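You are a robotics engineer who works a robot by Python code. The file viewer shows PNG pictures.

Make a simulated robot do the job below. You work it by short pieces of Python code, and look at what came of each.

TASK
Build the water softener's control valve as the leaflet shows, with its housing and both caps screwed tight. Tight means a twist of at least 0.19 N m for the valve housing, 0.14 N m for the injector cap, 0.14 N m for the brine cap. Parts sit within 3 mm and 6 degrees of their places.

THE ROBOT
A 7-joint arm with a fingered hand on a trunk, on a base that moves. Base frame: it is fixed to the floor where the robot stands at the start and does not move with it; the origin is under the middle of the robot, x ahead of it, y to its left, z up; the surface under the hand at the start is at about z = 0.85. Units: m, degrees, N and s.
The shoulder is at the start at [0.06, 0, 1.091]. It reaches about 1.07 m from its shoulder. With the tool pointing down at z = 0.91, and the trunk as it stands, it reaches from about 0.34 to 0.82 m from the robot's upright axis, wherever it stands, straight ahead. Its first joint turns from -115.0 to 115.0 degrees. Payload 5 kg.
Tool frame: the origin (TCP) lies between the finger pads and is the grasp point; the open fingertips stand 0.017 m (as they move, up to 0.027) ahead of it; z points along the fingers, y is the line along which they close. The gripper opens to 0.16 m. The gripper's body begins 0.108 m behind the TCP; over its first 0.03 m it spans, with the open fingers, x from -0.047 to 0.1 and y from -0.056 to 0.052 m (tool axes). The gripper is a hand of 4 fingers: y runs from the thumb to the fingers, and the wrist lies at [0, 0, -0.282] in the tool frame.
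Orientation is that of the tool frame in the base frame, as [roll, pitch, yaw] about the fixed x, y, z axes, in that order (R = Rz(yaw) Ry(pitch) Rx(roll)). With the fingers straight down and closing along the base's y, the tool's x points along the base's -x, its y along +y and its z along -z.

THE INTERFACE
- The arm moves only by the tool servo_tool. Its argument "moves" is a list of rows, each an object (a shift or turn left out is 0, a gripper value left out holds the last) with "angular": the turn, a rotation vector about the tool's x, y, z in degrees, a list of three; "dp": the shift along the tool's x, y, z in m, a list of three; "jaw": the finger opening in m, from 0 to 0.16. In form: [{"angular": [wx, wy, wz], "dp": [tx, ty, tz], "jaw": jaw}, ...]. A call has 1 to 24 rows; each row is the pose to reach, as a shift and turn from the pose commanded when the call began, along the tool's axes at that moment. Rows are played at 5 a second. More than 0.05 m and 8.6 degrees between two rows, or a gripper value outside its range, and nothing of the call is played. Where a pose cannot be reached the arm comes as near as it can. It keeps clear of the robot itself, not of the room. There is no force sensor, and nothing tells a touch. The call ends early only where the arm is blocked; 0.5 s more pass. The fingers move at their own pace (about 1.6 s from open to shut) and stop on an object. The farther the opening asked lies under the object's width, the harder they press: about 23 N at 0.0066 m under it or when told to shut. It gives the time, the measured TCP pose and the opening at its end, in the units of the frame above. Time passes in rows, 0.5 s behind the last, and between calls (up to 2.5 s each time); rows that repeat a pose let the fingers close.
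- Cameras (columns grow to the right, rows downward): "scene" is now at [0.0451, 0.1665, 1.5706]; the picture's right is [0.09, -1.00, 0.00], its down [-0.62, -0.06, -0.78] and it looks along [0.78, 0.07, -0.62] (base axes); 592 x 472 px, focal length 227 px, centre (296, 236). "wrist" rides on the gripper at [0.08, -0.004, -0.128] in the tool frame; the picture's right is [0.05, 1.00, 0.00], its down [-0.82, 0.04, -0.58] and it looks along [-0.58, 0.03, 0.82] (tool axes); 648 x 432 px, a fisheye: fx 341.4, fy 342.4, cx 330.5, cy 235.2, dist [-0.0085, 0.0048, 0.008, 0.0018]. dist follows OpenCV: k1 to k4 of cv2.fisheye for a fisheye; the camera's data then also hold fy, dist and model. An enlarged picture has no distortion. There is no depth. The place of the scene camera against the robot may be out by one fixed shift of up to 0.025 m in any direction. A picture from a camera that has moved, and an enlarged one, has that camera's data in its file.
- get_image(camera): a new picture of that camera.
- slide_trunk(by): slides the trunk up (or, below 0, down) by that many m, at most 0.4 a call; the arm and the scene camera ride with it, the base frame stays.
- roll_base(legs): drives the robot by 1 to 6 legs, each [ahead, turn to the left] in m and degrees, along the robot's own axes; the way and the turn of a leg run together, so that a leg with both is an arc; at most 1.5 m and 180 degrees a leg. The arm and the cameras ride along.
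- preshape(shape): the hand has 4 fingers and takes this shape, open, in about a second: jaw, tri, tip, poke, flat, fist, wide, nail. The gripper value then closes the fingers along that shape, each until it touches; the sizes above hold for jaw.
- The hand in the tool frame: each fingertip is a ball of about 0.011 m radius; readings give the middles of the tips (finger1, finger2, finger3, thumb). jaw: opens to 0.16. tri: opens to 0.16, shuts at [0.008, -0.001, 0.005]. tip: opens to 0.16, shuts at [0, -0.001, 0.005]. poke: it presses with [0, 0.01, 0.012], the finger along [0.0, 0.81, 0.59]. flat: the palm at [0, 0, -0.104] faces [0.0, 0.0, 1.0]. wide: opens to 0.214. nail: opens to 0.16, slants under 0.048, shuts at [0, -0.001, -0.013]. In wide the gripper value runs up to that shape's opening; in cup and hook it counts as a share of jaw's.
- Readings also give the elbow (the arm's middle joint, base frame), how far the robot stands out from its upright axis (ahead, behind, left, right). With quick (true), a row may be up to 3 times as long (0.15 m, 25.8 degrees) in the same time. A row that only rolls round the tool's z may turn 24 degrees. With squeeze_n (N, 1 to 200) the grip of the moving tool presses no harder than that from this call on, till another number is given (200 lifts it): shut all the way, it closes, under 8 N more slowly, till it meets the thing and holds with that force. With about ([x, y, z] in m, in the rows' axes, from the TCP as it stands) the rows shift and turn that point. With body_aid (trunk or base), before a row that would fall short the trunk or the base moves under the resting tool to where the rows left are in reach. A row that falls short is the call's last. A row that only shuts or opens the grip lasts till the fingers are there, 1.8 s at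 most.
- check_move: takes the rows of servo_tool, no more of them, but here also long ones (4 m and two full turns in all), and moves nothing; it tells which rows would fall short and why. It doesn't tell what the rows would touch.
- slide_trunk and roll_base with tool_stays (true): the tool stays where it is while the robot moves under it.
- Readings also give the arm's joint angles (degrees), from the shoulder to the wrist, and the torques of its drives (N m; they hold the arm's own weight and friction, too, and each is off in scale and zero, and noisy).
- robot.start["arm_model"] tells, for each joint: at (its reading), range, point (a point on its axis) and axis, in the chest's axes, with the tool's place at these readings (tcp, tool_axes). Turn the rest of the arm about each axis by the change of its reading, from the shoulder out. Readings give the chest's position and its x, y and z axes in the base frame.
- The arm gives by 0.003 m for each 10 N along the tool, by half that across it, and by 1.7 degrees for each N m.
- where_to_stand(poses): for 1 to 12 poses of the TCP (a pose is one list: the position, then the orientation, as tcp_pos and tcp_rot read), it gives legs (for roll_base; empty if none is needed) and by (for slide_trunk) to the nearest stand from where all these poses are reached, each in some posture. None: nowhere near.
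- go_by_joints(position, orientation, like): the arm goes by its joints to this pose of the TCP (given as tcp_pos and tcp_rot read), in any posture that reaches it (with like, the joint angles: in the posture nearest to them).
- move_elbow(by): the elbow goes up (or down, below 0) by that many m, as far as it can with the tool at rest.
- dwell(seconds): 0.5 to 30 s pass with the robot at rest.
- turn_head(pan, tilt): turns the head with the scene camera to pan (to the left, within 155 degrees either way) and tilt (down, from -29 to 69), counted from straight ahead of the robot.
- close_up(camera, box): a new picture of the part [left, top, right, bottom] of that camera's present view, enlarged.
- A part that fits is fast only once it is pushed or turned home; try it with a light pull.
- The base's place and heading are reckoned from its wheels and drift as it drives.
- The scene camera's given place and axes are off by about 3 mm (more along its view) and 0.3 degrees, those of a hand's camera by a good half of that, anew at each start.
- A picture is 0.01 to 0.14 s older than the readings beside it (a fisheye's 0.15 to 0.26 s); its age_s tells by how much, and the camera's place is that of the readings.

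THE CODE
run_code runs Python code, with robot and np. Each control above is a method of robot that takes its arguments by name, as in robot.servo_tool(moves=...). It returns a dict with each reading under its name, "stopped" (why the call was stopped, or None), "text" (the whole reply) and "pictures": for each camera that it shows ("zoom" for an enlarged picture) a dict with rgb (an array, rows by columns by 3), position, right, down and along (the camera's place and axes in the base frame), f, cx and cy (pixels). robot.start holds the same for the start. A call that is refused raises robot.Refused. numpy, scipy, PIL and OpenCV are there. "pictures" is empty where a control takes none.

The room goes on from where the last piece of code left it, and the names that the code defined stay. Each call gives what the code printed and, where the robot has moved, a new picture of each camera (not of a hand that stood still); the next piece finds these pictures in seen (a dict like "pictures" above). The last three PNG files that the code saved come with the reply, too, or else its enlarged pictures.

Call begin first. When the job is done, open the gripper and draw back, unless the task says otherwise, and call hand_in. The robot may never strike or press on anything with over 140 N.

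Request:
begin()

```text
The code runs in /workdir/runs/start0.
t: 0.0
tcp_pos: [0.4528, 0.3043, 1.1336]
tcp_rot: [179.9, 0.0, -179.9]
finger_gap: 0.1602
shape: jaw
fingertips: [[0.0299, 0.09, 0.007], [0.0001, 0.0899, 0.0071], [-0.0308, 0.0895, 0.0077], [0.0005, -0.0926, 0.003]]
joint angles: [-13.7, 10.8, 27.6, 93.3, -32.5, 92.1, -75.4]
joint torques: [-2.03, -18.49, 0.95, -17.24, 0.17, 0.4, -0.21]
elbow: [0.1585, 0.0422, 1.4633]
trunk travel left (down, up): [-0.7, 0.29]
robot x, y, heading: [0.0016, 0.0006, -0.1]
stands out: [0.508, 0.302, 0.406, 0.345]
chest position: [-0.0005, 0.0004, 1.0905]
chest axes: [[1.0, 0.0, 0.0], [0.0, 1.0, -0.0001], [0.0, 0.0001, 1.0]]
head pan, tilt: [5.3, 38.6]
at 0 s; pictures: scene, wrist
```

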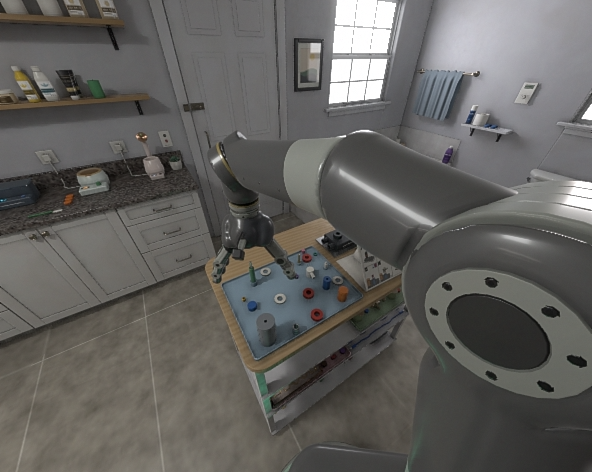

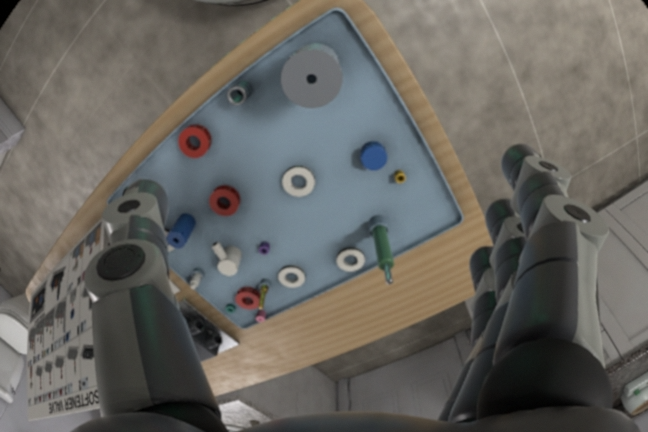

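```python
import numpy as np, cv2
from PIL import Image
print(robot.start.keys())
print(robot.start['arm_model'])
for k,v in robot.start['pictures'].items():
    print(k,{a:b for a,b in v.items() if a!='rgb'})
r=robot.close_up(camera='scene',box=[200,210,420,385])
r=robot.close_up(camera='wrist',box=[0,210,180,432])
r=robot.close_up(camera='wrist',box=[140,20,480,350])
print(r['text'])
```

```text
dict_keys(['stopped', 'text', 't', 'tcp_pos', 'tcp_rot', 'finger_gap', 'shape', 'fingertips', 'joint angles', 'joint torques', 'elbow', 'trunk travel left (down, up)', 'robot x, y, heading', 'stands out', 'chest position', 'chest axes', 'head pan, tilt', 'pictures', 'arm_model'])
{'at': [-13.67, 10.77, 27.63, 93.33, -32.48, 92.08, -75.4], 'range': [[-112.0, 112.0], [-18.0, 155.0], [-147.0, 147.0], [2.0, 147.0], [-164.0, 164.0], [-164.0, 164.0], [-172.0, 172.0]], 'point': [[0.06, -0.0001, -0.0999], [0.06, -0.0002, 0.0001], [0.081, 0.005, 0.1141], [0.1593, 0.0428, 0.3736], [0.2593, 0.1282, 0.384], [0.4529, 0.3026, 0.3246], [0.4529, 0.3027, 0.2546]], 'axis': [[0.0, 0.0001, -1.0], [-0.2363, 0.9717, 0.0001], [0.1815, 0.044, 0.9824], [-0.652, 0.7532, 0.0867], [0.7244, 0.6526, -0.2223], [-0.2181, 0.8385, -0.4994], [0.0001, 0.0009, -1.0]], 'slides': [False, False, False, False, False, False, False], 'tcp': [0.4529, 0.3029, 0.0429], 'tool_axes': [[-1.0, 0.0, -0.0001], [0.0, 1.0, 0.0009], [0.0001, 0.0009, -1.0]]}
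scene {'position': array([0.0451, 0.1665, 1.5706]), 'right': array([ 9.270e-02, -9.957e-01,  1.000e-04]), 'down': array([-0.6207, -0.0579, -0.7819]), 'along': array([ 0.7786,  0.0724, -0.6234]), 'f': 227.2, 'cx': 296.0, 'cy': 236.0, 'age_s': 0.016}
wrist {'position': array([0.3706, 0.2981, 1.2619]), 'right': array([-0.0505,  0.9988,  0.001 ]), 'down': array([0.815 , 0.0406, 0.5781]), 'along': array([ 0.5773,  0.0301, -0.816 ]), 'f': 341.4, 'cx': 330.5, 'cy': 235.2, 'fy': 342.4, 'dist': array([-0.0085,  0.0048,  0.008 ,  0.0018]), 'model': 'fisheye', 'age_s': 0.21}
1.47 times; it has an f, cx and cy of its own
at 0 s; pictures: 002_zoom.png, 003_zoom.png, 004_zoom.png
```

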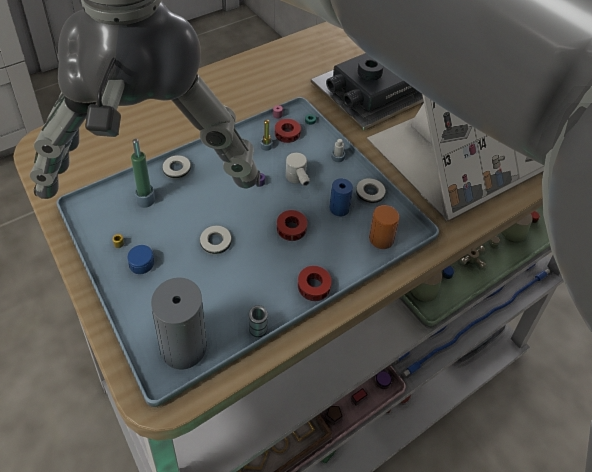

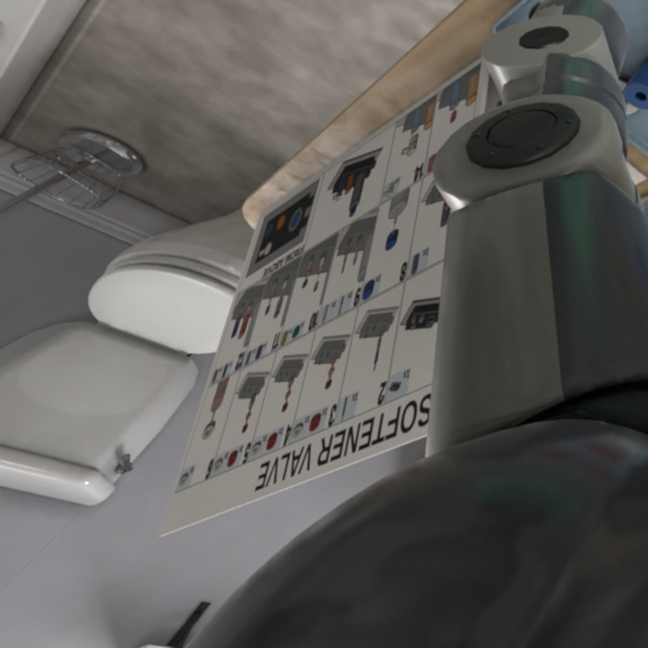

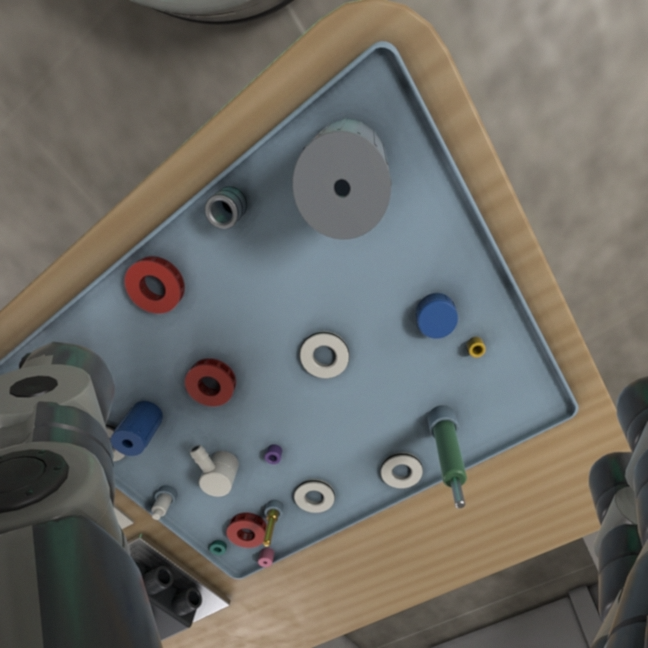

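```python
from scipy.spatial.transform import Rotation as Rot
np.set_printoptions(precision=4,suppress=True,linewidth=150)
def ray(p,u,v):
    if p.get('model')=='fisheye':
        K=np.array([[p['f'],0,p['cx']],[0,p['fy'],p['cy']],[0,0,1]])
        x,y=cv2.fisheye.undistortPoints(np.array([[[u,v]]],float),K,np.array(p['dist'],float))[0,0]
    else:
        x=(u-p['cx'])/p['f']; y=(v-p['cy'])/p.get('fy',p['f'])
    d=x*np.array(p['right'])+y*np.array(p['down'])+np.array(p['along'])
    return np.array(p['position']),d/np.linalg.norm(d)
def onz(p,u,v,z):
    o,d=ray(p,u,v); return o+d*(z-o[2])/d[2]
def proj(p,X):
    X=np.atleast_2d(np.array(X,float))-np.array(p['position'])
    c=np.stack([X@np.array(p['right']),X@np.array(p['down']),X@np.array(p['along'])],1)
    if p.get('model')=='fisheye':
        r=np.hypot(c[:,0],c[:,1]); th=np.arctan2(r,c[:,2]); k=p['dist']
        td=th*(1+k[0]*th**2+k[1]*th**4+k[2]*th**6+k[3]*th**8)
        s=td/np.maximum(r,1e-12)
        return np.stack([p['cx']+p['f']*c[:,0]*s,p['cy']+p['fy']*c[:,1]*s],1)
    return np.stack([p['cx']+p['f']*c[:,0]/c[:,2],p['cy']+p.get('fy',p['f'])*c[:,1]/c[:,2]],1)
def tri(obs):
    A=np.zeros((3,3));b=np.zeros(3);rs=[]
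    for p,u,v in obs:
        o,d=ray(p,u,v);M=np.eye(3)-np.outer(d,d);A+=M;b+=M@o;rs.append((o,M))
    X=np.linalg.solve(A,b)
    return X,[round(float(np.linalg.norm(M@(X-o))),4) for o,M in rs]
S0=robot.start['pictures']['scene'];W0=robot.start['pictures']['wrist']
print('housing top',tri([(S0,266,322),(W0,311,78)]))
print('white ring',tri([(S0,280,298.5),(W0,298,181)]))
print('blue cap',tri([(S0,252,305),(W0,373,156)]))
for n,(u,v) in dict(trayc1=(256,360),trayc2=(222,285),trayc3=(312,247),trayc4=(362,296),body=(337,240),leafbl=(366,292),cartc=(254,372),cartc2=(206,266),cartc3=(323,219)).items():
    print(n,onz(S0,u,v,0.85))
```

```text
housing top (array([0.4206, 0.2882, 0.9276]), [0.0067, 0.0067])
white ring (array([0.5677, 0.2705, 0.8521]), [0.0077, 0.0077])
blue cap (array([0.5349, 0.3704, 0.8388]), [0.0075, 0.0075])
trayc1 [0.3357 0.3148 0.85  ]
trayc2 [0.6042 0.5161 0.85  ]
trayc3 [0.8679 0.1659 0.85  ]
trayc4 [ 0.6022 -0.0351  0.85  ]
body [0.9322 0.044  0.85  ]
leafbl [ 0.6227 -0.0531  0.85  ]
cartc [0.3025 0.3129 0.85  ]
cartc2 [0.6995 0.6218 0.85  ]
cartc3 [1.1116 0.1134 0.85  ]
at 0 s; pictures: none, as the robot has not moved
```

```python
ims=[]
for pan,tilt in [(-30,69),(-70,45),(-140,45),(80,45)]:
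    r=robot.turn_head(pan=pan,tilt=tilt)
    p=robot.get_image(camera='scene')['pictures']['scene']
    ims.append(p['rgb']); print(p['position'])
Image.fromarray(np.vstack([np.hstack(ims[:2]),np.hstack(ims[2:])])).save('look.png')
r=robot.turn_head(pan=0,tilt=45)
print(r['text'])
```

```text
[-0.0037  0.1242  1.5247]
[-0.026   0.0637  1.5592]
[-0.1358  0.0931  1.5592]
[-0.0425  0.2543  1.5592]
t: 10.2
tcp_pos: [0.4528, 0.3043, 1.1335]
tcp_rot: [179.9, 0.0, -179.9]
finger_gap: 0.1602
shape: jaw
fingertips: [[0.0299, 0.09, 0.007], [0.0001, 0.0899, 0.0071], [-0.0308, 0.0895, 0.0077], [0.0005, -0.0926, 0.003]]
joint angles: [-13.7, 10.8, 27.6, 93.3, -32.5, 92.1, -75.4]
joint torques: [-1.85, -18.39, 1.08, -17.05, 0.19, 0.43, -0.22]
elbow: [0.1585, 0.0422, 1.4633]
trunk travel left (down, up): [-0.7, 0.29]
robot x, y, heading: [0.0016, 0.0006, -0.1]
stands out: [0.508, 0.302, 0.406, 0.345]
chest position: [-0.0004, 0.0004, 1.0905]
chest axes: [[1.0, 0.0, 0.0], [0.0, 1.0, -0.0001], [0.0, 0.0001, 1.0]]
head pan, tilt: [-0.1, 44.9]
at 10 s; pictures: scene, wrist, look.png
```

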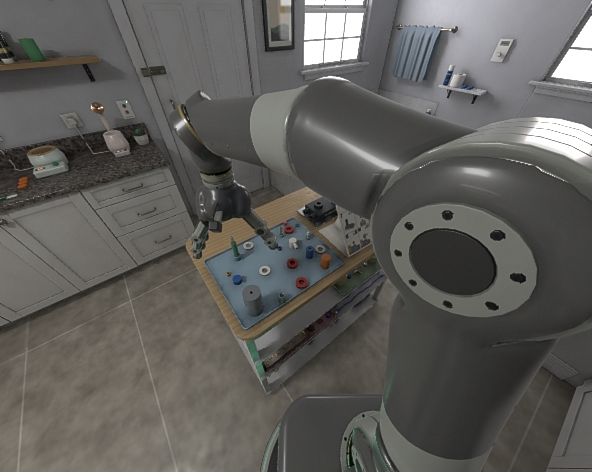

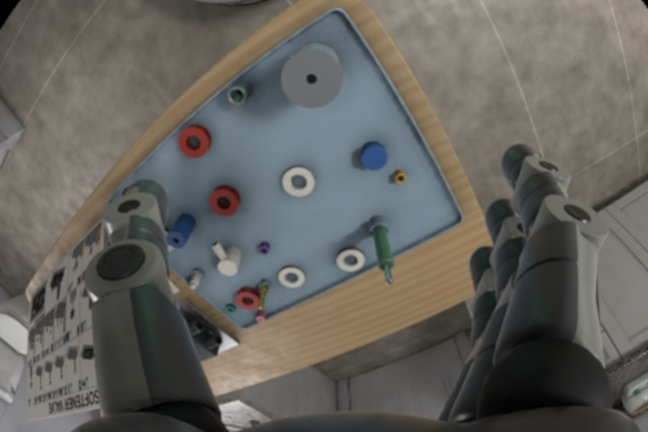

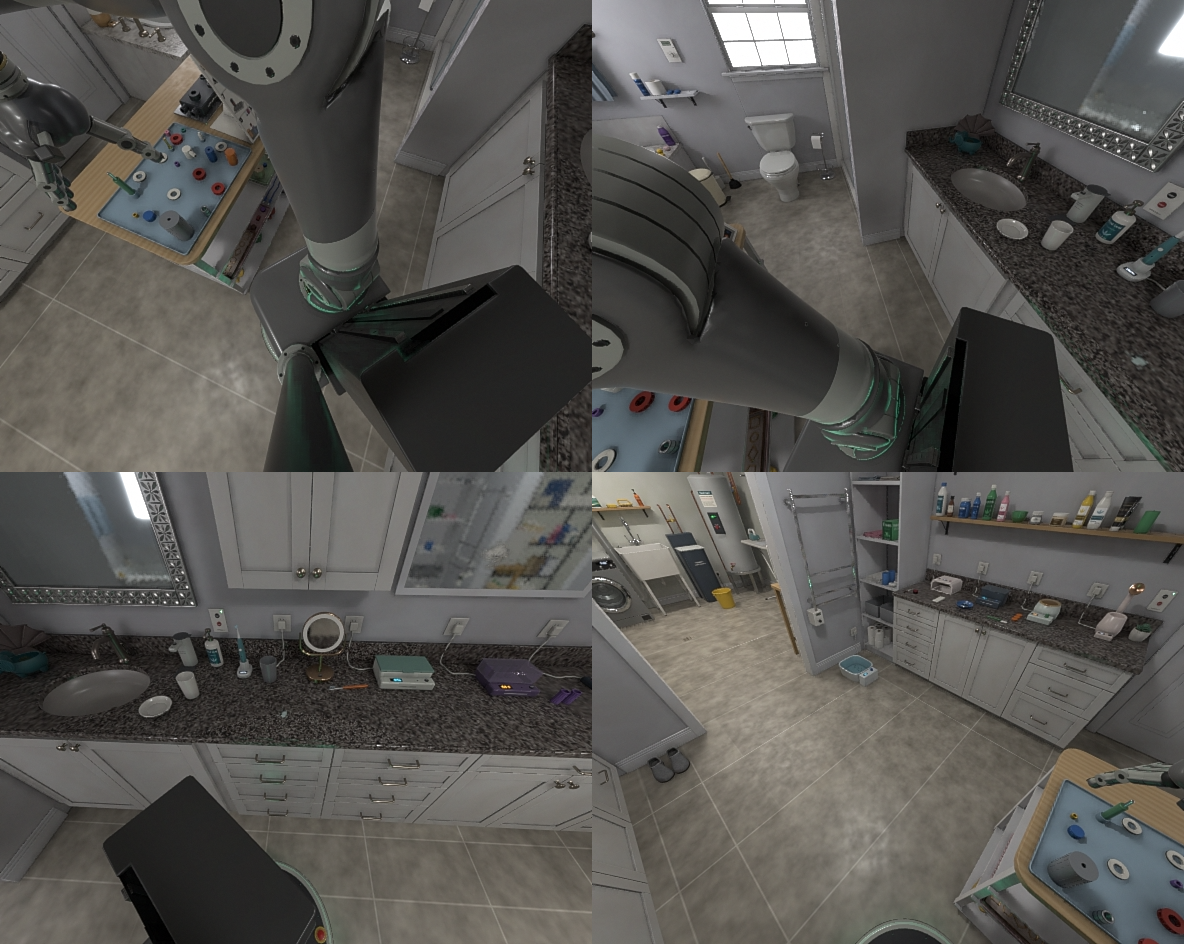

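```python
import time
last=r
def Rof(rpy): return Rot.from_euler('xyz',rpy,degrees=True).as_matrix()
def rpy(R): return Rot.from_matrix(R).as_euler('xyz',degrees=True).tolist()
def Rz(a): return Rot.from_euler('z',a,degrees=True).as_matrix()
def Ry(a): return Rot.from_euler('y',a,degrees=True).as_matrix()
def Rx(a): return Rot.from_euler('x',a,degrees=True).as_matrix()
R0=np.diag([-1.,1,-1])
def Rd(yaw,tilt=0):
    # tilt>0: fingers point forward (away from camera side)
    return Rz(yaw)@Ry(-tilt)@R0
st={'p':np.array(last['tcp_pos']),'R':Rof(last['tcp_rot'])}
def upd(r,sync=False):
    global last
    last=r
    if sync or r.get('stopped'):
        st['p']=np.array(r['tcp_pos']);st['R']=Rof(r['tcp_rot'])
    return r
def mkrows(p,R,step=0.04,astep=7.5,jaw=None,p0=None,R0_=None):
    p0=st['p'] if p0 is None else p0; Rs=st['R'] if R0_ is None else R0_
    d=np.array(p)-p0; w=Rot.from_matrix(Rs.T@R).as_rotvec()
    n=max(1,int(np.ceil(np.linalg.norm(d)/step-1e-9)),int(np.ceil(np.degrees(np.linalg.norm(w))/astep-1e-9)))
    return [(p0+d*k/n,Rs@Rot.from_rotvec(w*k/n).as_matrix(),jaw) for k in range(1,n+1)]
def torows(poses):
    rows=[]
    for p,R,j in poses:
        row={'dp':(st['R'].T@(p-st['p'])).tolist(),'angular':np.degrees(Rot.from_matrix(st['R'].T@R).as_rotvec()).tolist()}
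        if j is not None: row['jaw']=float(j)
        rows.append(row)
    return rows
def play(poses,**kw):
    for i in range(0,len(poses),24):
        ch=poses[i:i+24]
        r=robot.servo_tool(moves=torows(ch),**kw)
        st['p'],st['R']=np.array(ch[-1][0]),ch[-1][1]
        upd(r)
        if r['stopped']:
            print('STOPPED',r['stopped']); return r
    return r
def err():
    e=np.array(last['tcp_pos'])-st['p']; a=np.degrees(Rot.from_matrix(Rof(last['tcp_rot'])@st['R'].T).as_rotvec())
    return e,a
def go(p=None,R=None,step=0.04,astep=7.5,jaw=None,hold=0,v=True,**kw):
    p=st['p'] if p is None else np.array(p,float); R=st['R'] if R is None else R
    ps=mkrows(p,R,step,astep,jaw); ps+=[ps[-1]]*hold
    r=play(ps,**kw)
    e,a=err()
    if v: print('tcp',np.array(r['tcp_pos']),'err mm',np.round(e*1000,1),'deg',np.round(a,1),'gap',r['finger_gap'])
    return r
def chk(p,R):
    return robot.check_move(moves=torows([(np.array(p,float),R,None)]))['text']
print(Rd(0,30))
U=np.array([np.cos(np.radians(37)),np.sin(np.radians(37)),0]);V=np.array([-U[1],U[0],0]);Z=np.array([0,0,1.])
Rl=Rd(37,30)
cam=0.20*U-0.56*V+1.15*Z
pl=cam-Rl@np.array([0.08,-0.004,-0.128])
print(pl)
print(chk(pl+[0,0,0.1],Rl))
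print(chk(pl,Rl))
```

```text
[[-0.866  0.     0.5  ]
 [ 0.     1.     0.   ]
 [-0.5    0.    -0.866]]
[ 0.6008 -0.2435  1.0791]
every row is in reach
fingertips at the last pose, as now bent (base frame): [[0.528, -0.186, 1.159], [0.549, -0.171, 1.174], [0.569, -0.155, 1.189], [0.657, -0.317, 1.177]]
every row is in reach
fingertips at the last pose, as now bent (base frame): [[0.528, -0.187, 1.059], [0.549, -0.171, 1.074], [0.569, -0.155, 1.089], [0.657, -0.317, 1.077]]
at 10 s; pictures: scene, wrist
```

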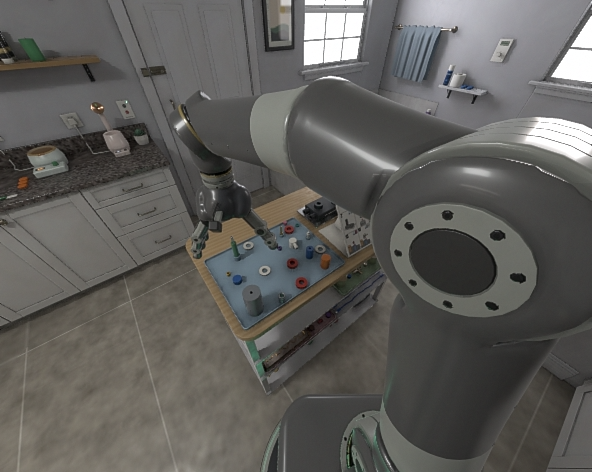

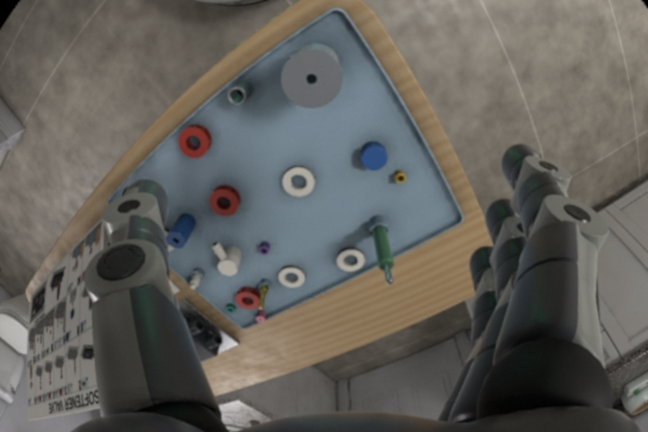

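```python
go([0.47,0.2,1.22],Rd(10,5))
go([0.54,-0.2,1.22],Rd(37,30))
go(pl+[-0.02,-0.015,0.03],Rl)
print(last['text'])
```

```text
tcp [0.4689 0.2    1.2204] err mm [-1.1  0.   0.4] deg [ 0.1  0.  -0.1] gap 0.1602
tcp [ 0.5371 -0.1791  1.2204] err mm [-2.9 20.9  0.4] deg [-0.7  1.1 -1.8] gap 0.1602
tcp [ 0.5462 -0.1942  1.1922] err mm [-34.6  64.3  83.1] deg [-1.1  1.3 -2.4] gap 0.1602
t: 16.8
tcp_pos: [0.5462, -0.1942, 1.1922]
tcp_rot: [-179.8, 28.3, -145.3]
finger_gap: 0.1602
shape: jaw
fingertips: [[0.0311, 0.0902, 0.0055], [-0.0003, 0.0902, 0.0058], [-0.0304, 0.0895, 0.0056], [0.0005, -0.0926, 0.003]]
joint angles: [-74.8, -17.8, -96.1, 96.5, -15.5, 78.1, -172.7]
joint torques: [-2.6, 8.2, 5.24, -17.23, 0.84, 0.3, -0.07]
elbow: [0.0659, -0.129, 1.4559]
out of reach, approached as far as the arm can: row 2 (row 2: joint 2, 7 at its end (1 is at the shoulder); short by 0.034 m and 1.0 degrees)
joints allow a turn about the tool's z of: [360.0, 0.0]
trunk travel left (down, up): [-0.7, 0.29]
robot x, y, heading: [0.0016, 0.0006, -0.1]
stands out: [0.621, 0.302, 0.345, 0.345]
chest position: [0.0013, 0.0014, 1.0912]
chest axes: [[1.0, 0.0, -0.0002], [0.0, 1.0, 0.0003], [0.0002, -0.0003, 1.0]]
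head pan, tilt: [-0.1, 44.9]
at 17 s; pictures: scene, wrist
```

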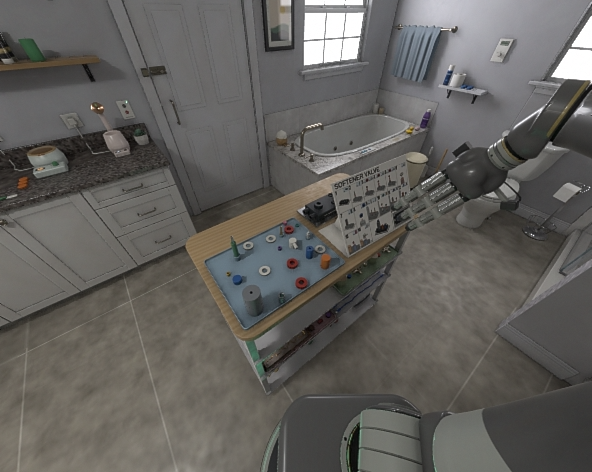

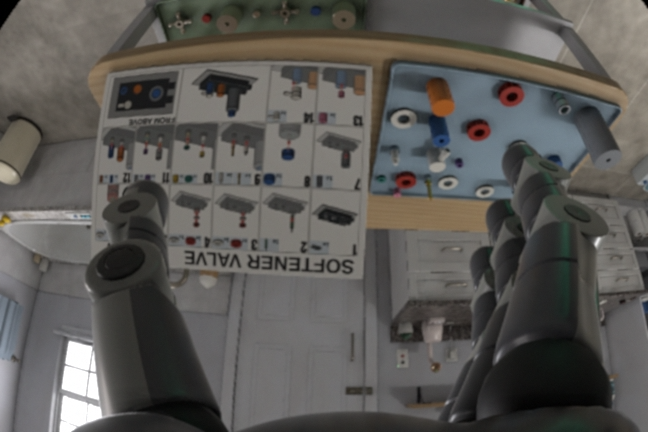

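```python
def upd(r,sync=False):
    global last
    last=r
    if sync or r.get('stopped') or 'out of reach' in r['text']:
        st['p']=np.array(r['tcp_pos']);st['R']=Rof(r['tcp_rot'])
    return r
def play(poses,**kw):
    for i in range(0,len(poses),24):
        ch=poses[i:i+24]
        r=robot.servo_tool(moves=torows(ch),**kw)
        st['p'],st['R']=np.array(ch[-1][0]),ch[-1][1]
        upd(r)
        if r['stopped'] or 'out of reach' in r['text']:
            print('STOPPED',r['stopped'],[l for l in r['text'].split('\n') if 'reach' in l]); 
            raise RuntimeError('stopped')
    return r
upd(last,True)
def zoom(cam,box,name=None,rot=None):
    p=robot.close_up(camera=cam,box=[int(round(b)) for b in box])['pictures']['zoom']
    if name:
        im=p['rgb']
        if (cam=='wrist') if rot is None else rot: im=im[::-1,::-1]
        Image.fromarray(np.ascontiguousarray(im)).save(name)
    return p
z=zoom('wrist',[85,50,385,290],'a.png')
z=zoom('scene',[325,150,425,260],'b.png')
print(z['rgb'].shape)
```

```text
(472, 592, 3)
at 17 s; pictures: a.png, b.png
```

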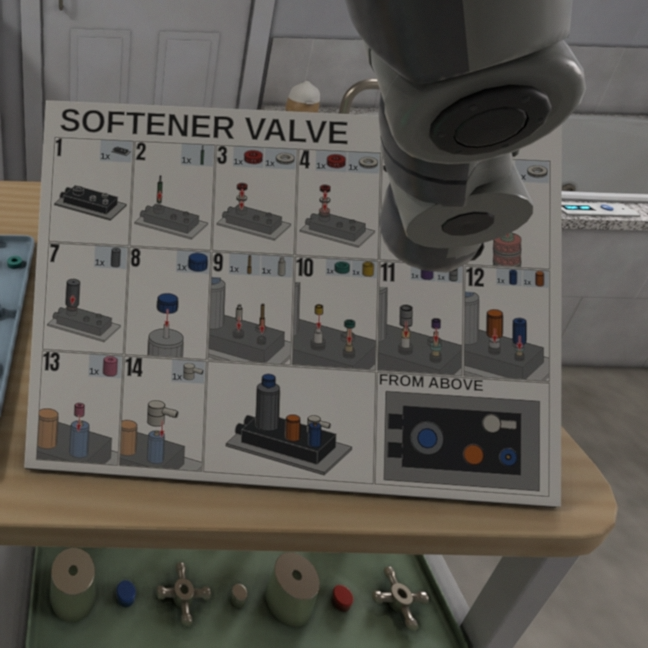

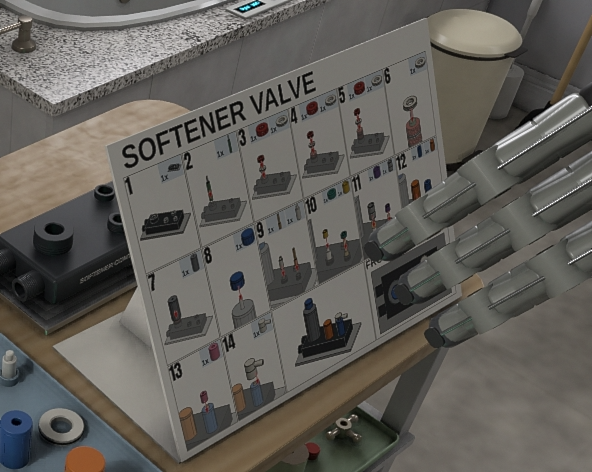

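```python
zw=zoom('wrist',[85,50,385,290]); zs=zoom('scene',[325,150,425,260])
def f180(u,v,n=648): return (n-1-u,n-1-v)
TL=tri([(zw,*f180(46,100)),(zs,107,146)]);BL=tri([(zw,*f180(25,469)),(zs,181,461)])
print(TL,BL)
print(onz(zw,*f180(25,469),0.85),onz(zw,*f180(562,506),0.85))
W1=seen['wrist']
for n,a,b in [('housing',(311,78),(607,157)),('red1',(195,141),(513,95)),('red2',(225,200),(480,130)),('white',(291,276),(448,183)),('white',(350,259),(485,191)),('red3',(246,299),(405,181)),('teal',(230,307),(381,178))]:
    print(n,tri([(W0,*a),(W1,*b)]))
```

```text
(array([0.7657, 0.0262, 1.1085]), [0.0036, 0.0036]) (array([ 0.6416, -0.0583,  0.8387]), [0.0041, 0.0041])
[ 0.6403 -0.0615  0.85  ] [ 0.879  -0.4132  0.85  ]
housing (array([0.4223, 0.2834, 0.9456]), [0.0011, 0.0011])
red1 (array([0.515 , 0.1304, 0.8604]), [0.0003, 0.0003])
red2 (array([0.6035, 0.1628, 0.8586]), [0.0002, 0.0002])
white (array([0.7428, 0.2537, 0.8559]), [0.0013, 0.0013])
white (array([0.7028, 0.3455, 0.8545]), [0.0005, 0.0005])
red3 (array([0.7965, 0.1742, 0.8613]), [0.0008, 0.0008])
teal (array([0.8297, 0.1384, 0.8529]), [0.0008, 0.0008])
at 17 s; pictures: 024_zoom.png, 025_zoom.png
```

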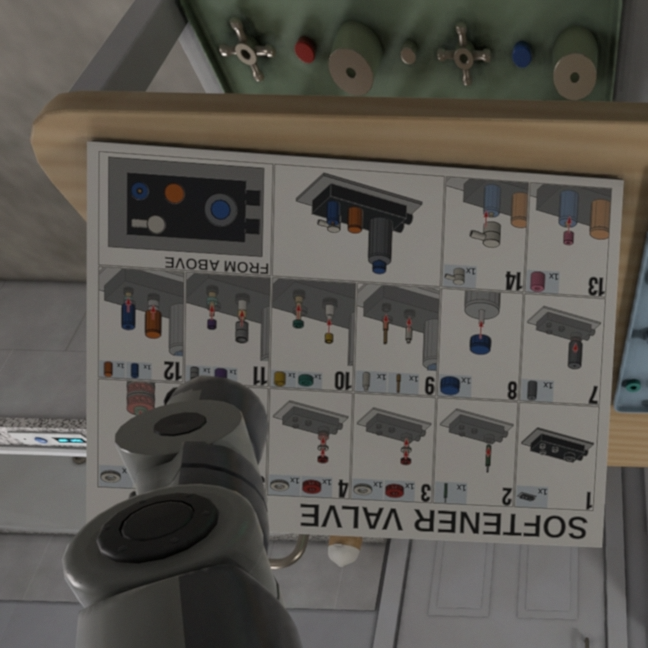

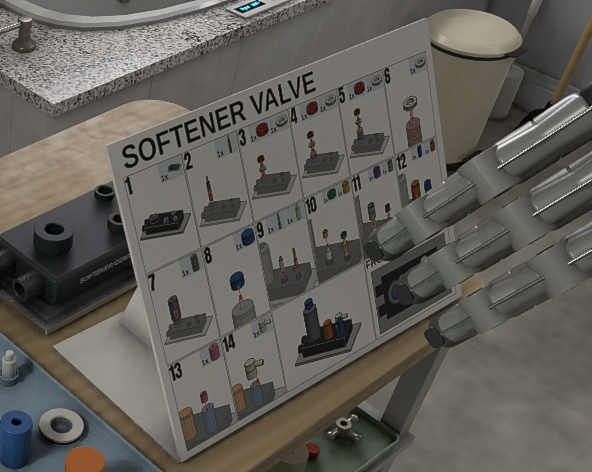

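```python
z=zoom('wrist',[265,60,373,168],'a.png')
z=zoom('wrist',[170,60,278,168],'b.png')
z=zoom('wrist',[90,65,198,173],'c.png')
print(z['f'])
```

```text
1202.6
at 17 s; pictures: a.png, b.png, c.png
```

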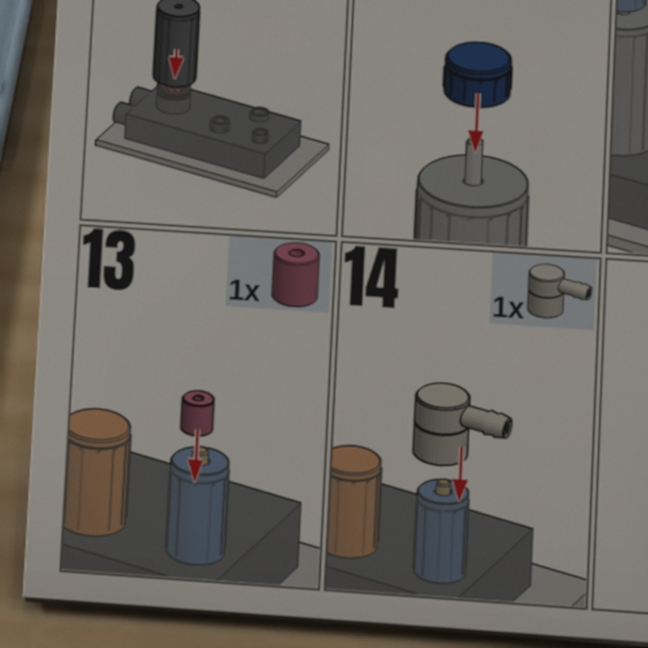

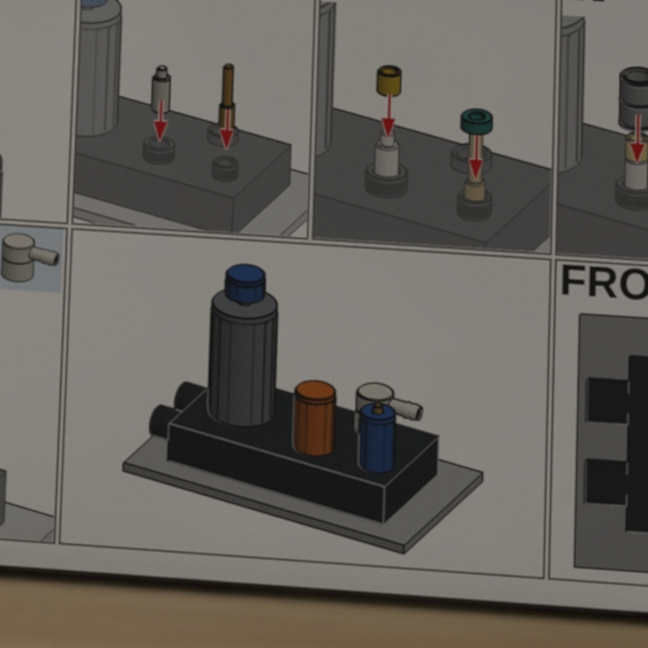

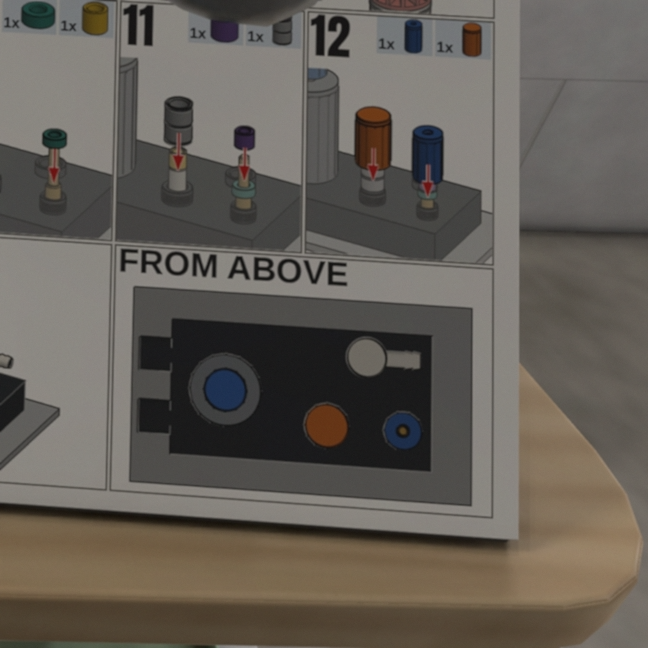

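```python
z=zoom('wrist',[260,155,368,263],'a.png')
z=zoom('wrist',[165,150,273,258],'b.png')
z=zoom('scene',[365,160,415,215],'c.png')
```

```text
at 17 s; pictures: a.png, b.png, c.png
```

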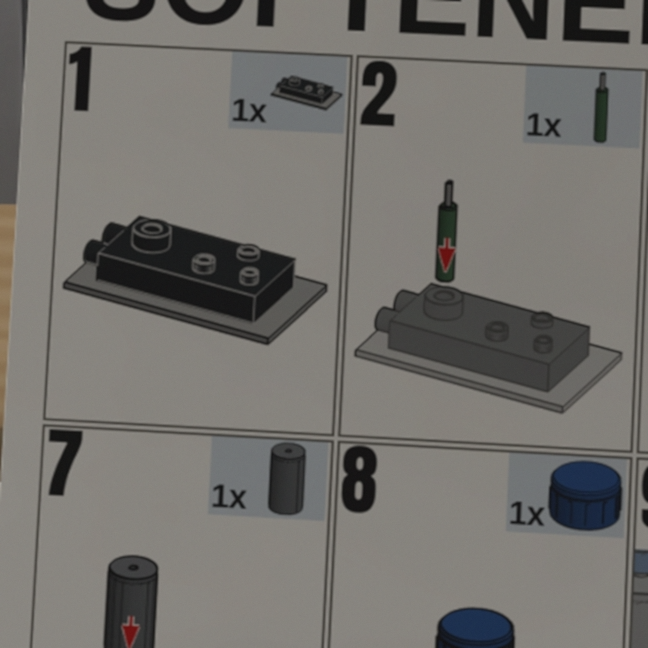

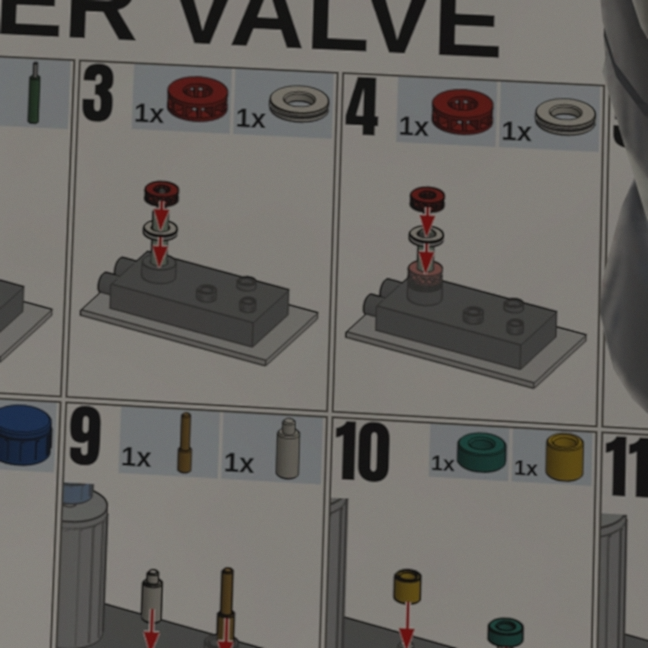

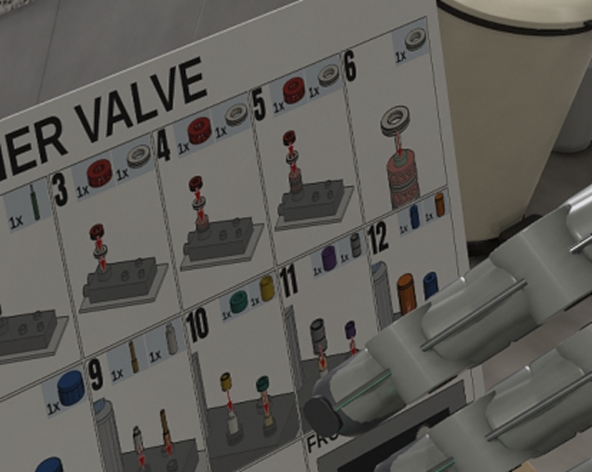

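```python
A=np.radians(35.5)
U=np.array([np.cos(A),np.sin(A),0]);V=np.array([-U[1],U[0],0])
def ortho(p,z,ur,vr,res):
    us=np.arange(ur[1],ur[0],-res);vs=np.arange(vr[1],vr[0],-res)
    uu,vv=np.meshgrid(us,vs,indexing='ij')
    X=uu[...,None]*U+vv[...,None]*V+z*Z
    px=proj(p,X.reshape(-1,3)).reshape(len(us),len(vs),2).astype(np.float32)
    front=((X-p['position'])@np.array(p['along']))>0.01
    px[~front]=-10
    return cv2.remap(p['rgb'],px[...,0],px[...,1],cv2.INTER_LINEAR)
def grid(im,ur,vr,res,g):
    im=im.copy()
    for u in np.arange(np.ceil(ur[0]/g)*g,ur[1],g):
        y=int(round((ur[1]-u)/res)); cv2.line(im,(0,y),(im.shape[1],y),(255,255,0),1); cv2.putText(im,'%.2f'%u,(2,y-2),0,0.4,(255,0,0),1)
    for v in np.arange(np.ceil(vr[0]/g)*g,vr[1],g):
        x=int(round((vr[1]-v)/res)); cv2.line(im,(x,0),(x,im.shape[0]),(255,255,0),1); cv2.putText(im,'%.2f'%v,(x+2,12),0,0.4,(255,0,0),1)
    return im
robot.turn_head(pan=25,tilt=35)
S2=robot.get_image(camera='scene')['pictures']['scene']
ur=(-1,3);vr=(-2.2,1.8)
Image.fromarray(grid(ortho(S2,0,ur,vr,0.005),ur,vr,0.005,0.5)).save('a.png')
ur=(0.3,1.2);vr=(-1.0,0.25)
Image.fromarray(grid(ortho(S2,0.85,ur,vr,0.0015),ur,vr,0.0015,0.1)).save('b.png')
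```

```text
at 18 s; pictures: scene, wrist, a.png, b.png
```

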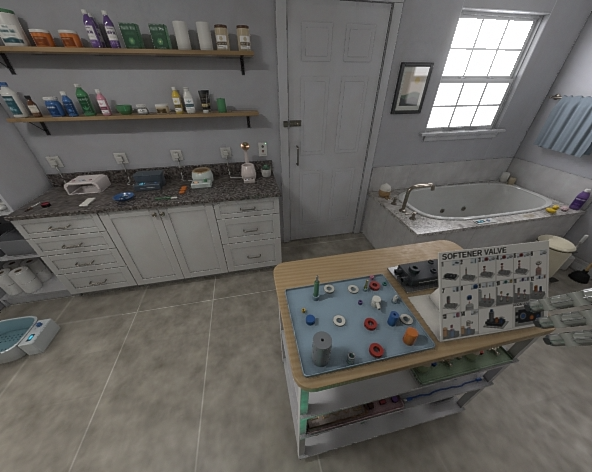

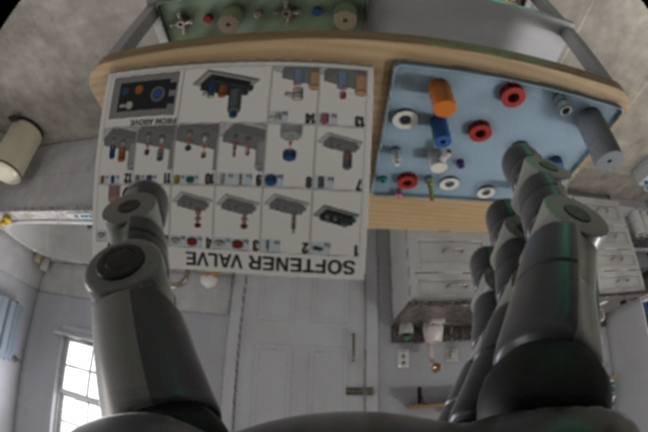

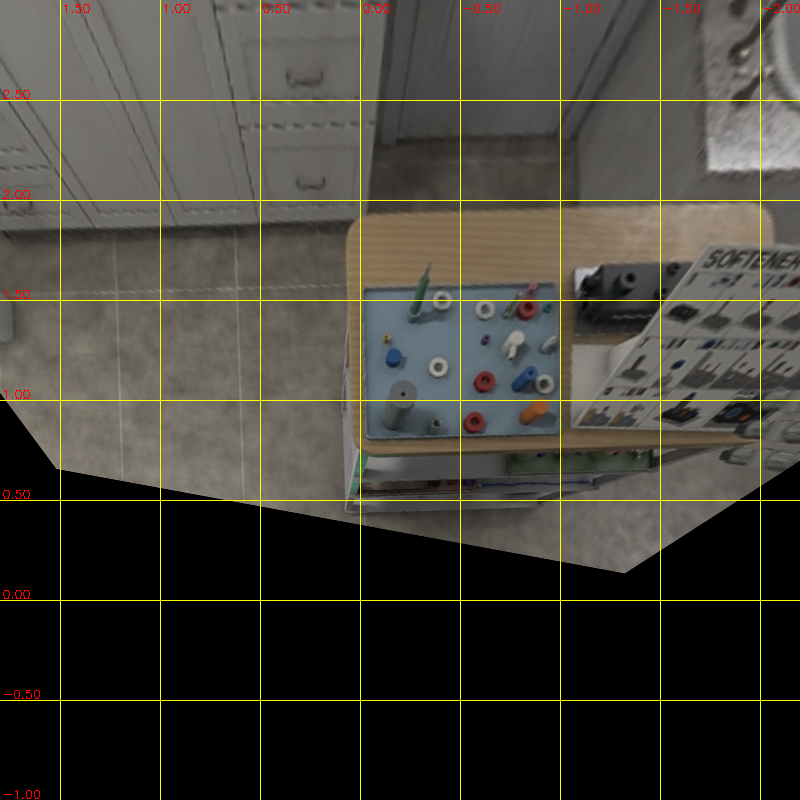

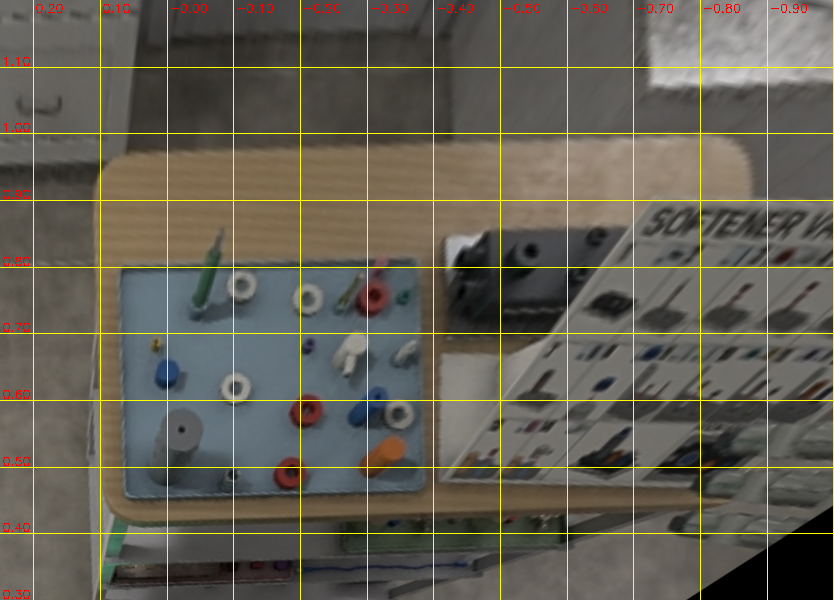

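```python
AM=robot.start['arm_model']
def fk(q,pts=False):
    Rr=np.eye(3);t=np.zeros(3);P=[]
    for i in range(7):
        ax=np.array(AM['axis'][i]);ax=ax/np.linalg.norm(ax);pt=np.array(AM['point'][i])
        P.append(Rr@pt+t)
        Ri=Rot.from_rotvec(ax*np.radians(q[i]-AM['at'][i])).as_matrix()
        ti=pt-Ri@pt
        t=Rr@ti+t;Rr=Rr@Ri
    p=Rr@np.array(AM['tcp'])+t;R=Rr@np.array(AM['tool_axes']).T
    return (p,R,np.array(P)) if pts else (p,R)
p,R=fk(last['joint angles']);print(p+last['chest position'],rpy(R))
for q in ([0,0,0,0,0,0,0],[0,20,0,90,0,70,0],[0,20,0,90,0,70,-90],[0,50,0,70,0,60,-90]):
    p,R,P=fk(q,True);print(q,p,np.round(rpy(R)),P[3],P[5])
robot.turn_head(pan=-145,tilt=55)
S3=robot.get_image(camera='scene')['pictures']['scene']
ur=(-1.2,0.6);vr=(-1.4,1.0)
Image.fromarray(grid(ortho(S3,0,ur,vr,0.003),ur,vr,0.003,0.2)).save('a.png')
Image.fromarray(grid(ortho(S3,0.88,ur,vr,0.003),ur,vr,0.003,0.2)).save('b.png')
r=robot.turn_head(pan=0,tilt=60)
```

```text
[ 0.5466 -0.1924  1.1923] [-179.68087117698948, 28.2571357991026, -145.21272455001767]
[0, 0, 0, 0, 0, 0, 0] [ 0.0599 -0.0003  1.0618] [ 0. -0. 90.] [ 0.0994 -0.0002  0.3869] [ 0.0599 -0.0003  0.7801]
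[0, 20, 0, 90, 0, 70, 0] [ 0.668   0.0801 -0.0114] [177. -20.  63.] [ 0.2294 -0.0002  0.3501] [ 0.6123 -0.0002  0.2528]
[0, 20, 0, 90, 0, 70, -90] [ 0.668   0.0801 -0.0114] [160.   2. 152.] [ 0.2294 -0.0002  0.3501] [ 0.6123 -0.0002  0.2528]
[0, 50, 0, 70, 0, 60, -90] [ 0.7888  0.0608 -0.2148] [164.   3. 154.] [ 0.3817 -0.0002  0.2185] [ 0.7419 -0.0002  0.0562]
at 24 s; pictures: scene, wrist, a.png, b.png
```

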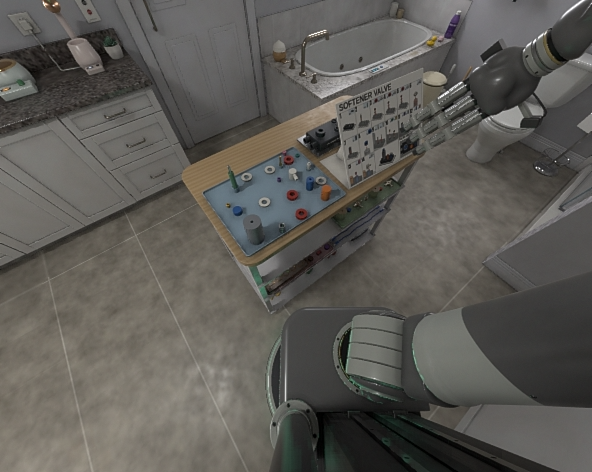

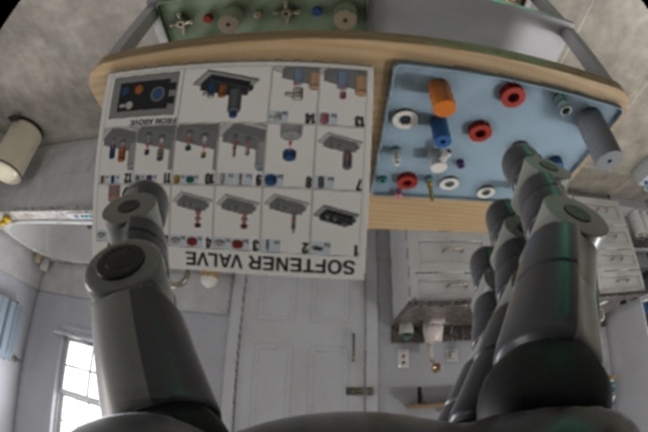

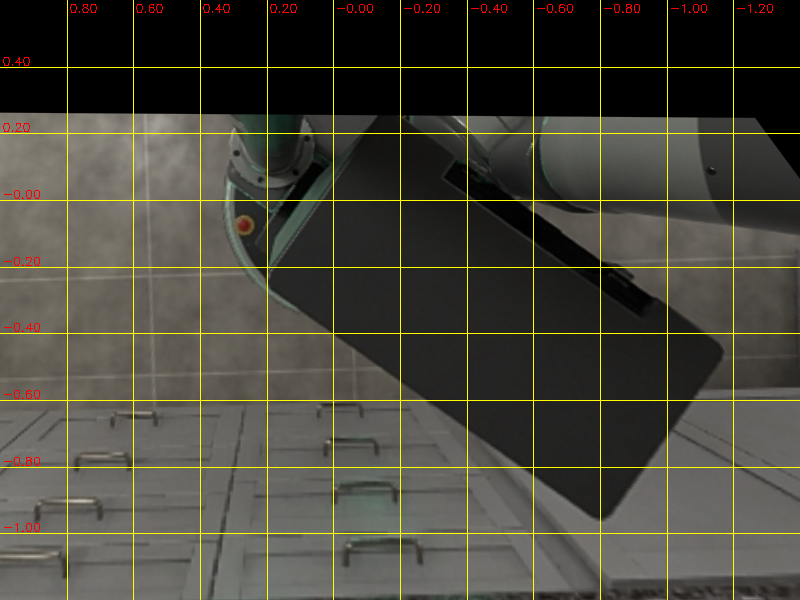

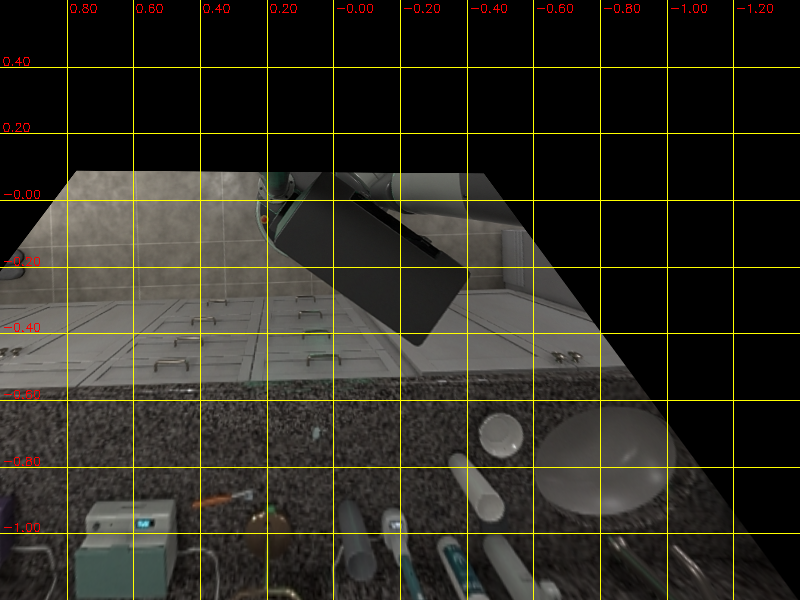

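```python
from scipy.optimize import least_squares
RNG=np.array(AM['range'],float)
def ik(p,R,q0,j3=0,w3=0.002):
    def f(q):
        pp,RR=fk(q)
        return np.r_[(pp-p)*10,Rot.from_matrix(RR@R.T).as_rotvec(),(q[2]-j3)*w3*0.1]
    s=least_squares(f,np.clip(q0,RNG[:,0]+1e-3,RNG[:,1]-1e-3),bounds=(RNG[:,0],RNG[:,1]))
    return s.x,np.linalg.norm(s.fun[:6])
for pos in ([0.5,0,0.16],[0.45,0,-0.22],[0.70,-0.18,-0.18],[0.74,-0.3,-0.2],[0.70,-0.18,-0.28],[0.70,-0.18,-0.05]):
    for q0 in ([0,20,0,90,-30,90,-60],[0,20,0,90,30,-90,-120]):
        q,e=ik(np.array(pos),Rd(0),np.array(q0,float)); P=fk(q,True)[2]
        print(pos,np.round(q),round(e,4),P[3],P[5])
```

```text
[0.5, 0, 0.16] [  -0.    1.    0.   86.  -37.  113. -127.] 0.0 [ 0.1089 -0.0002  0.3859] [ 0.5    -0.      0.4417]
[0.5, 0, 0.16] [  70.   56.  131.  104.  164. -126. -172.] 0.3678 [ 0.1914 -0.2792  0.2369] [ 0.4061 -0.001   0.4175]
[0.45, 0, -0.22] [  -0.   15.    0.  131.  -10.   40. -100.] 0.0 [ 0.1961 -0.0002  0.3644] [ 0.45   -0.      0.0617]
[0.45, 0, -0.22] [  67.   81.   96.  131.  135. -107. -172.] 0.0002 [ 0.243  -0.3365  0.0676] [0.45   0.     0.0617]
[0.7, -0.18, -0.18] [  16.   44.    0.   73.  -20.   73. -126.] 0.0 [ 0.3472 -0.0809  0.2494] [ 0.7    -0.18    0.1017]
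[0.7, -0.18, -0.18] [  16.   44.   -0.   73.  -20.   73. -126.] 0.0 [ 0.3472 -0.0809  0.2494] [ 0.7    -0.18    0.1017]
[0.74, -0.3, -0.2] [  24.   60.   -0.   47.  -25.   87. -139.] 0.0 [ 0.3852 -0.1436  0.1577] [ 0.74   -0.3     0.0817]
[0.74, -0.3, -0.2] [  24.   60.   -0.   47.  -25.   87. -139.] 0.0 [ 0.3852 -0.1436  0.1577] [ 0.74   -0.3     0.0817]
[0.7, -0.18, -0.28] [  16.   52.    0.   76.  -17.   62. -122.] 0.0 [ 0.376  -0.089   0.2086] [ 0.7    -0.18    0.0017]
[0.7, -0.18, -0.28] [  16.   52.   -0.   76.  -17.   62. -122.] 0.0 [ 0.376  -0.089   0.2086] [ 0.7    -0.18    0.0017]
[0.7, -0.18, -0.05] [  16.   39.    0.   64.  -28.   93. -133.] 0.0 [ 0.3222 -0.0739  0.2776] [ 0.7    -0.18    0.2317]
[0.7, -0.18, -0.05] [  16.   39.   -0.   64.  -28.   93. -133.] 0.0 [ 0.3222 -0.0739  0.2776] [ 0.7    -0.18    0.2317]
at 24 s; pictures: none, as the robot has not moved
```

```python
upd(robot.slide_trunk(by=0.1),True)
r=upd(robot.go_by_joints(position=[0.45,0,1.30],orientation=rpy(Rd(0)),like=[0,-3,0,97,-33,103,-124]),True)
print(r['text'])
```

```text
t: 29.9
tcp_pos: [0.4504, -0.0001, 1.2996]
tcp_rot: [179.8, 0.3, -179.8]
finger_gap: 0.1602
shape: jaw
fingertips: [[0.0311, 0.0902, 0.0055], [-0.0003, 0.0902, 0.0058], [-0.0304, 0.0895, 0.0056], [0.0005, -0.0926, 0.003]]
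joint angles: [-1.3, -6.8, -1.3, 102.2, -31.5, 101.7, -121.7]
joint torques: [-2.59, -12.56, -0.76, -17.87, 0.26, 0.46, -0.23]
elbow: [0.0559, 0.0002, 1.5782]
trunk travel left (down, up): [-0.8, 0.19]
robot x, y, heading: [0.0016, 0.0006, -0.1]
stands out: [0.512, 0.302, 0.345, 0.345]
chest position: [-0.0006, 0.0004, 1.1905]
chest axes: [[1.0, 0.0, 0.0002], [0.0, 1.0, 0.0002], [-0.0002, -0.0002, 1.0]]
head pan, tilt: [-0.1, 60.0]
at 30 s; pictures: scene, wrist
```

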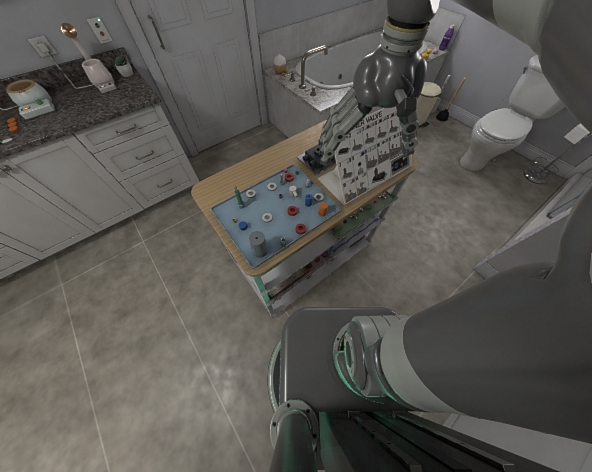

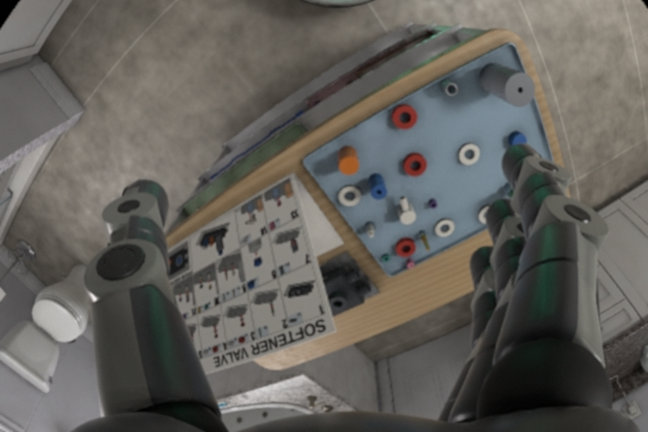

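```python
r=upd(robot.roll_base(legs=[[0,-54],[0.36,0],[0,90]]),True)
print(r['text'])
```

```text
t: 38.5
tcp_pos: [0.5766, -0.0286, 1.2997]
tcp_rot: [179.8, 0.3, -143.5]
finger_gap: 0.1602
shape: jaw
fingertips: [[0.0311, 0.0902, 0.0055], [-0.0003, 0.0902, 0.0058], [-0.0304, 0.0895, 0.0056], [0.0005, -0.0926, 0.003]]
joint angles: [-1.4, -6.7, -1.4, 102.1, -31.5, 101.7, -121.8]
joint torques: [-1.96, -12.68, -0.67, -17.5, 0.29, 0.49, -0.28]
elbow: [0.259, -0.2645, 1.5805]
trunk travel left (down, up): [-0.8, 0.19]
robot x, y, heading: [0.2121, -0.2962, 36.1]
stands out: [0.513, 0.302, 0.345, 0.345]
chest position: [0.2131, -0.2949, 1.1908]
chest axes: [[0.8047, 0.5937, -0.0001], [-0.5937, 0.8047, 0.0001], [0.0001, 0.0, 1.0]]
head pan, tilt: [-0.1, 60.0]
at 38 s; pictures: scene, wrist
```

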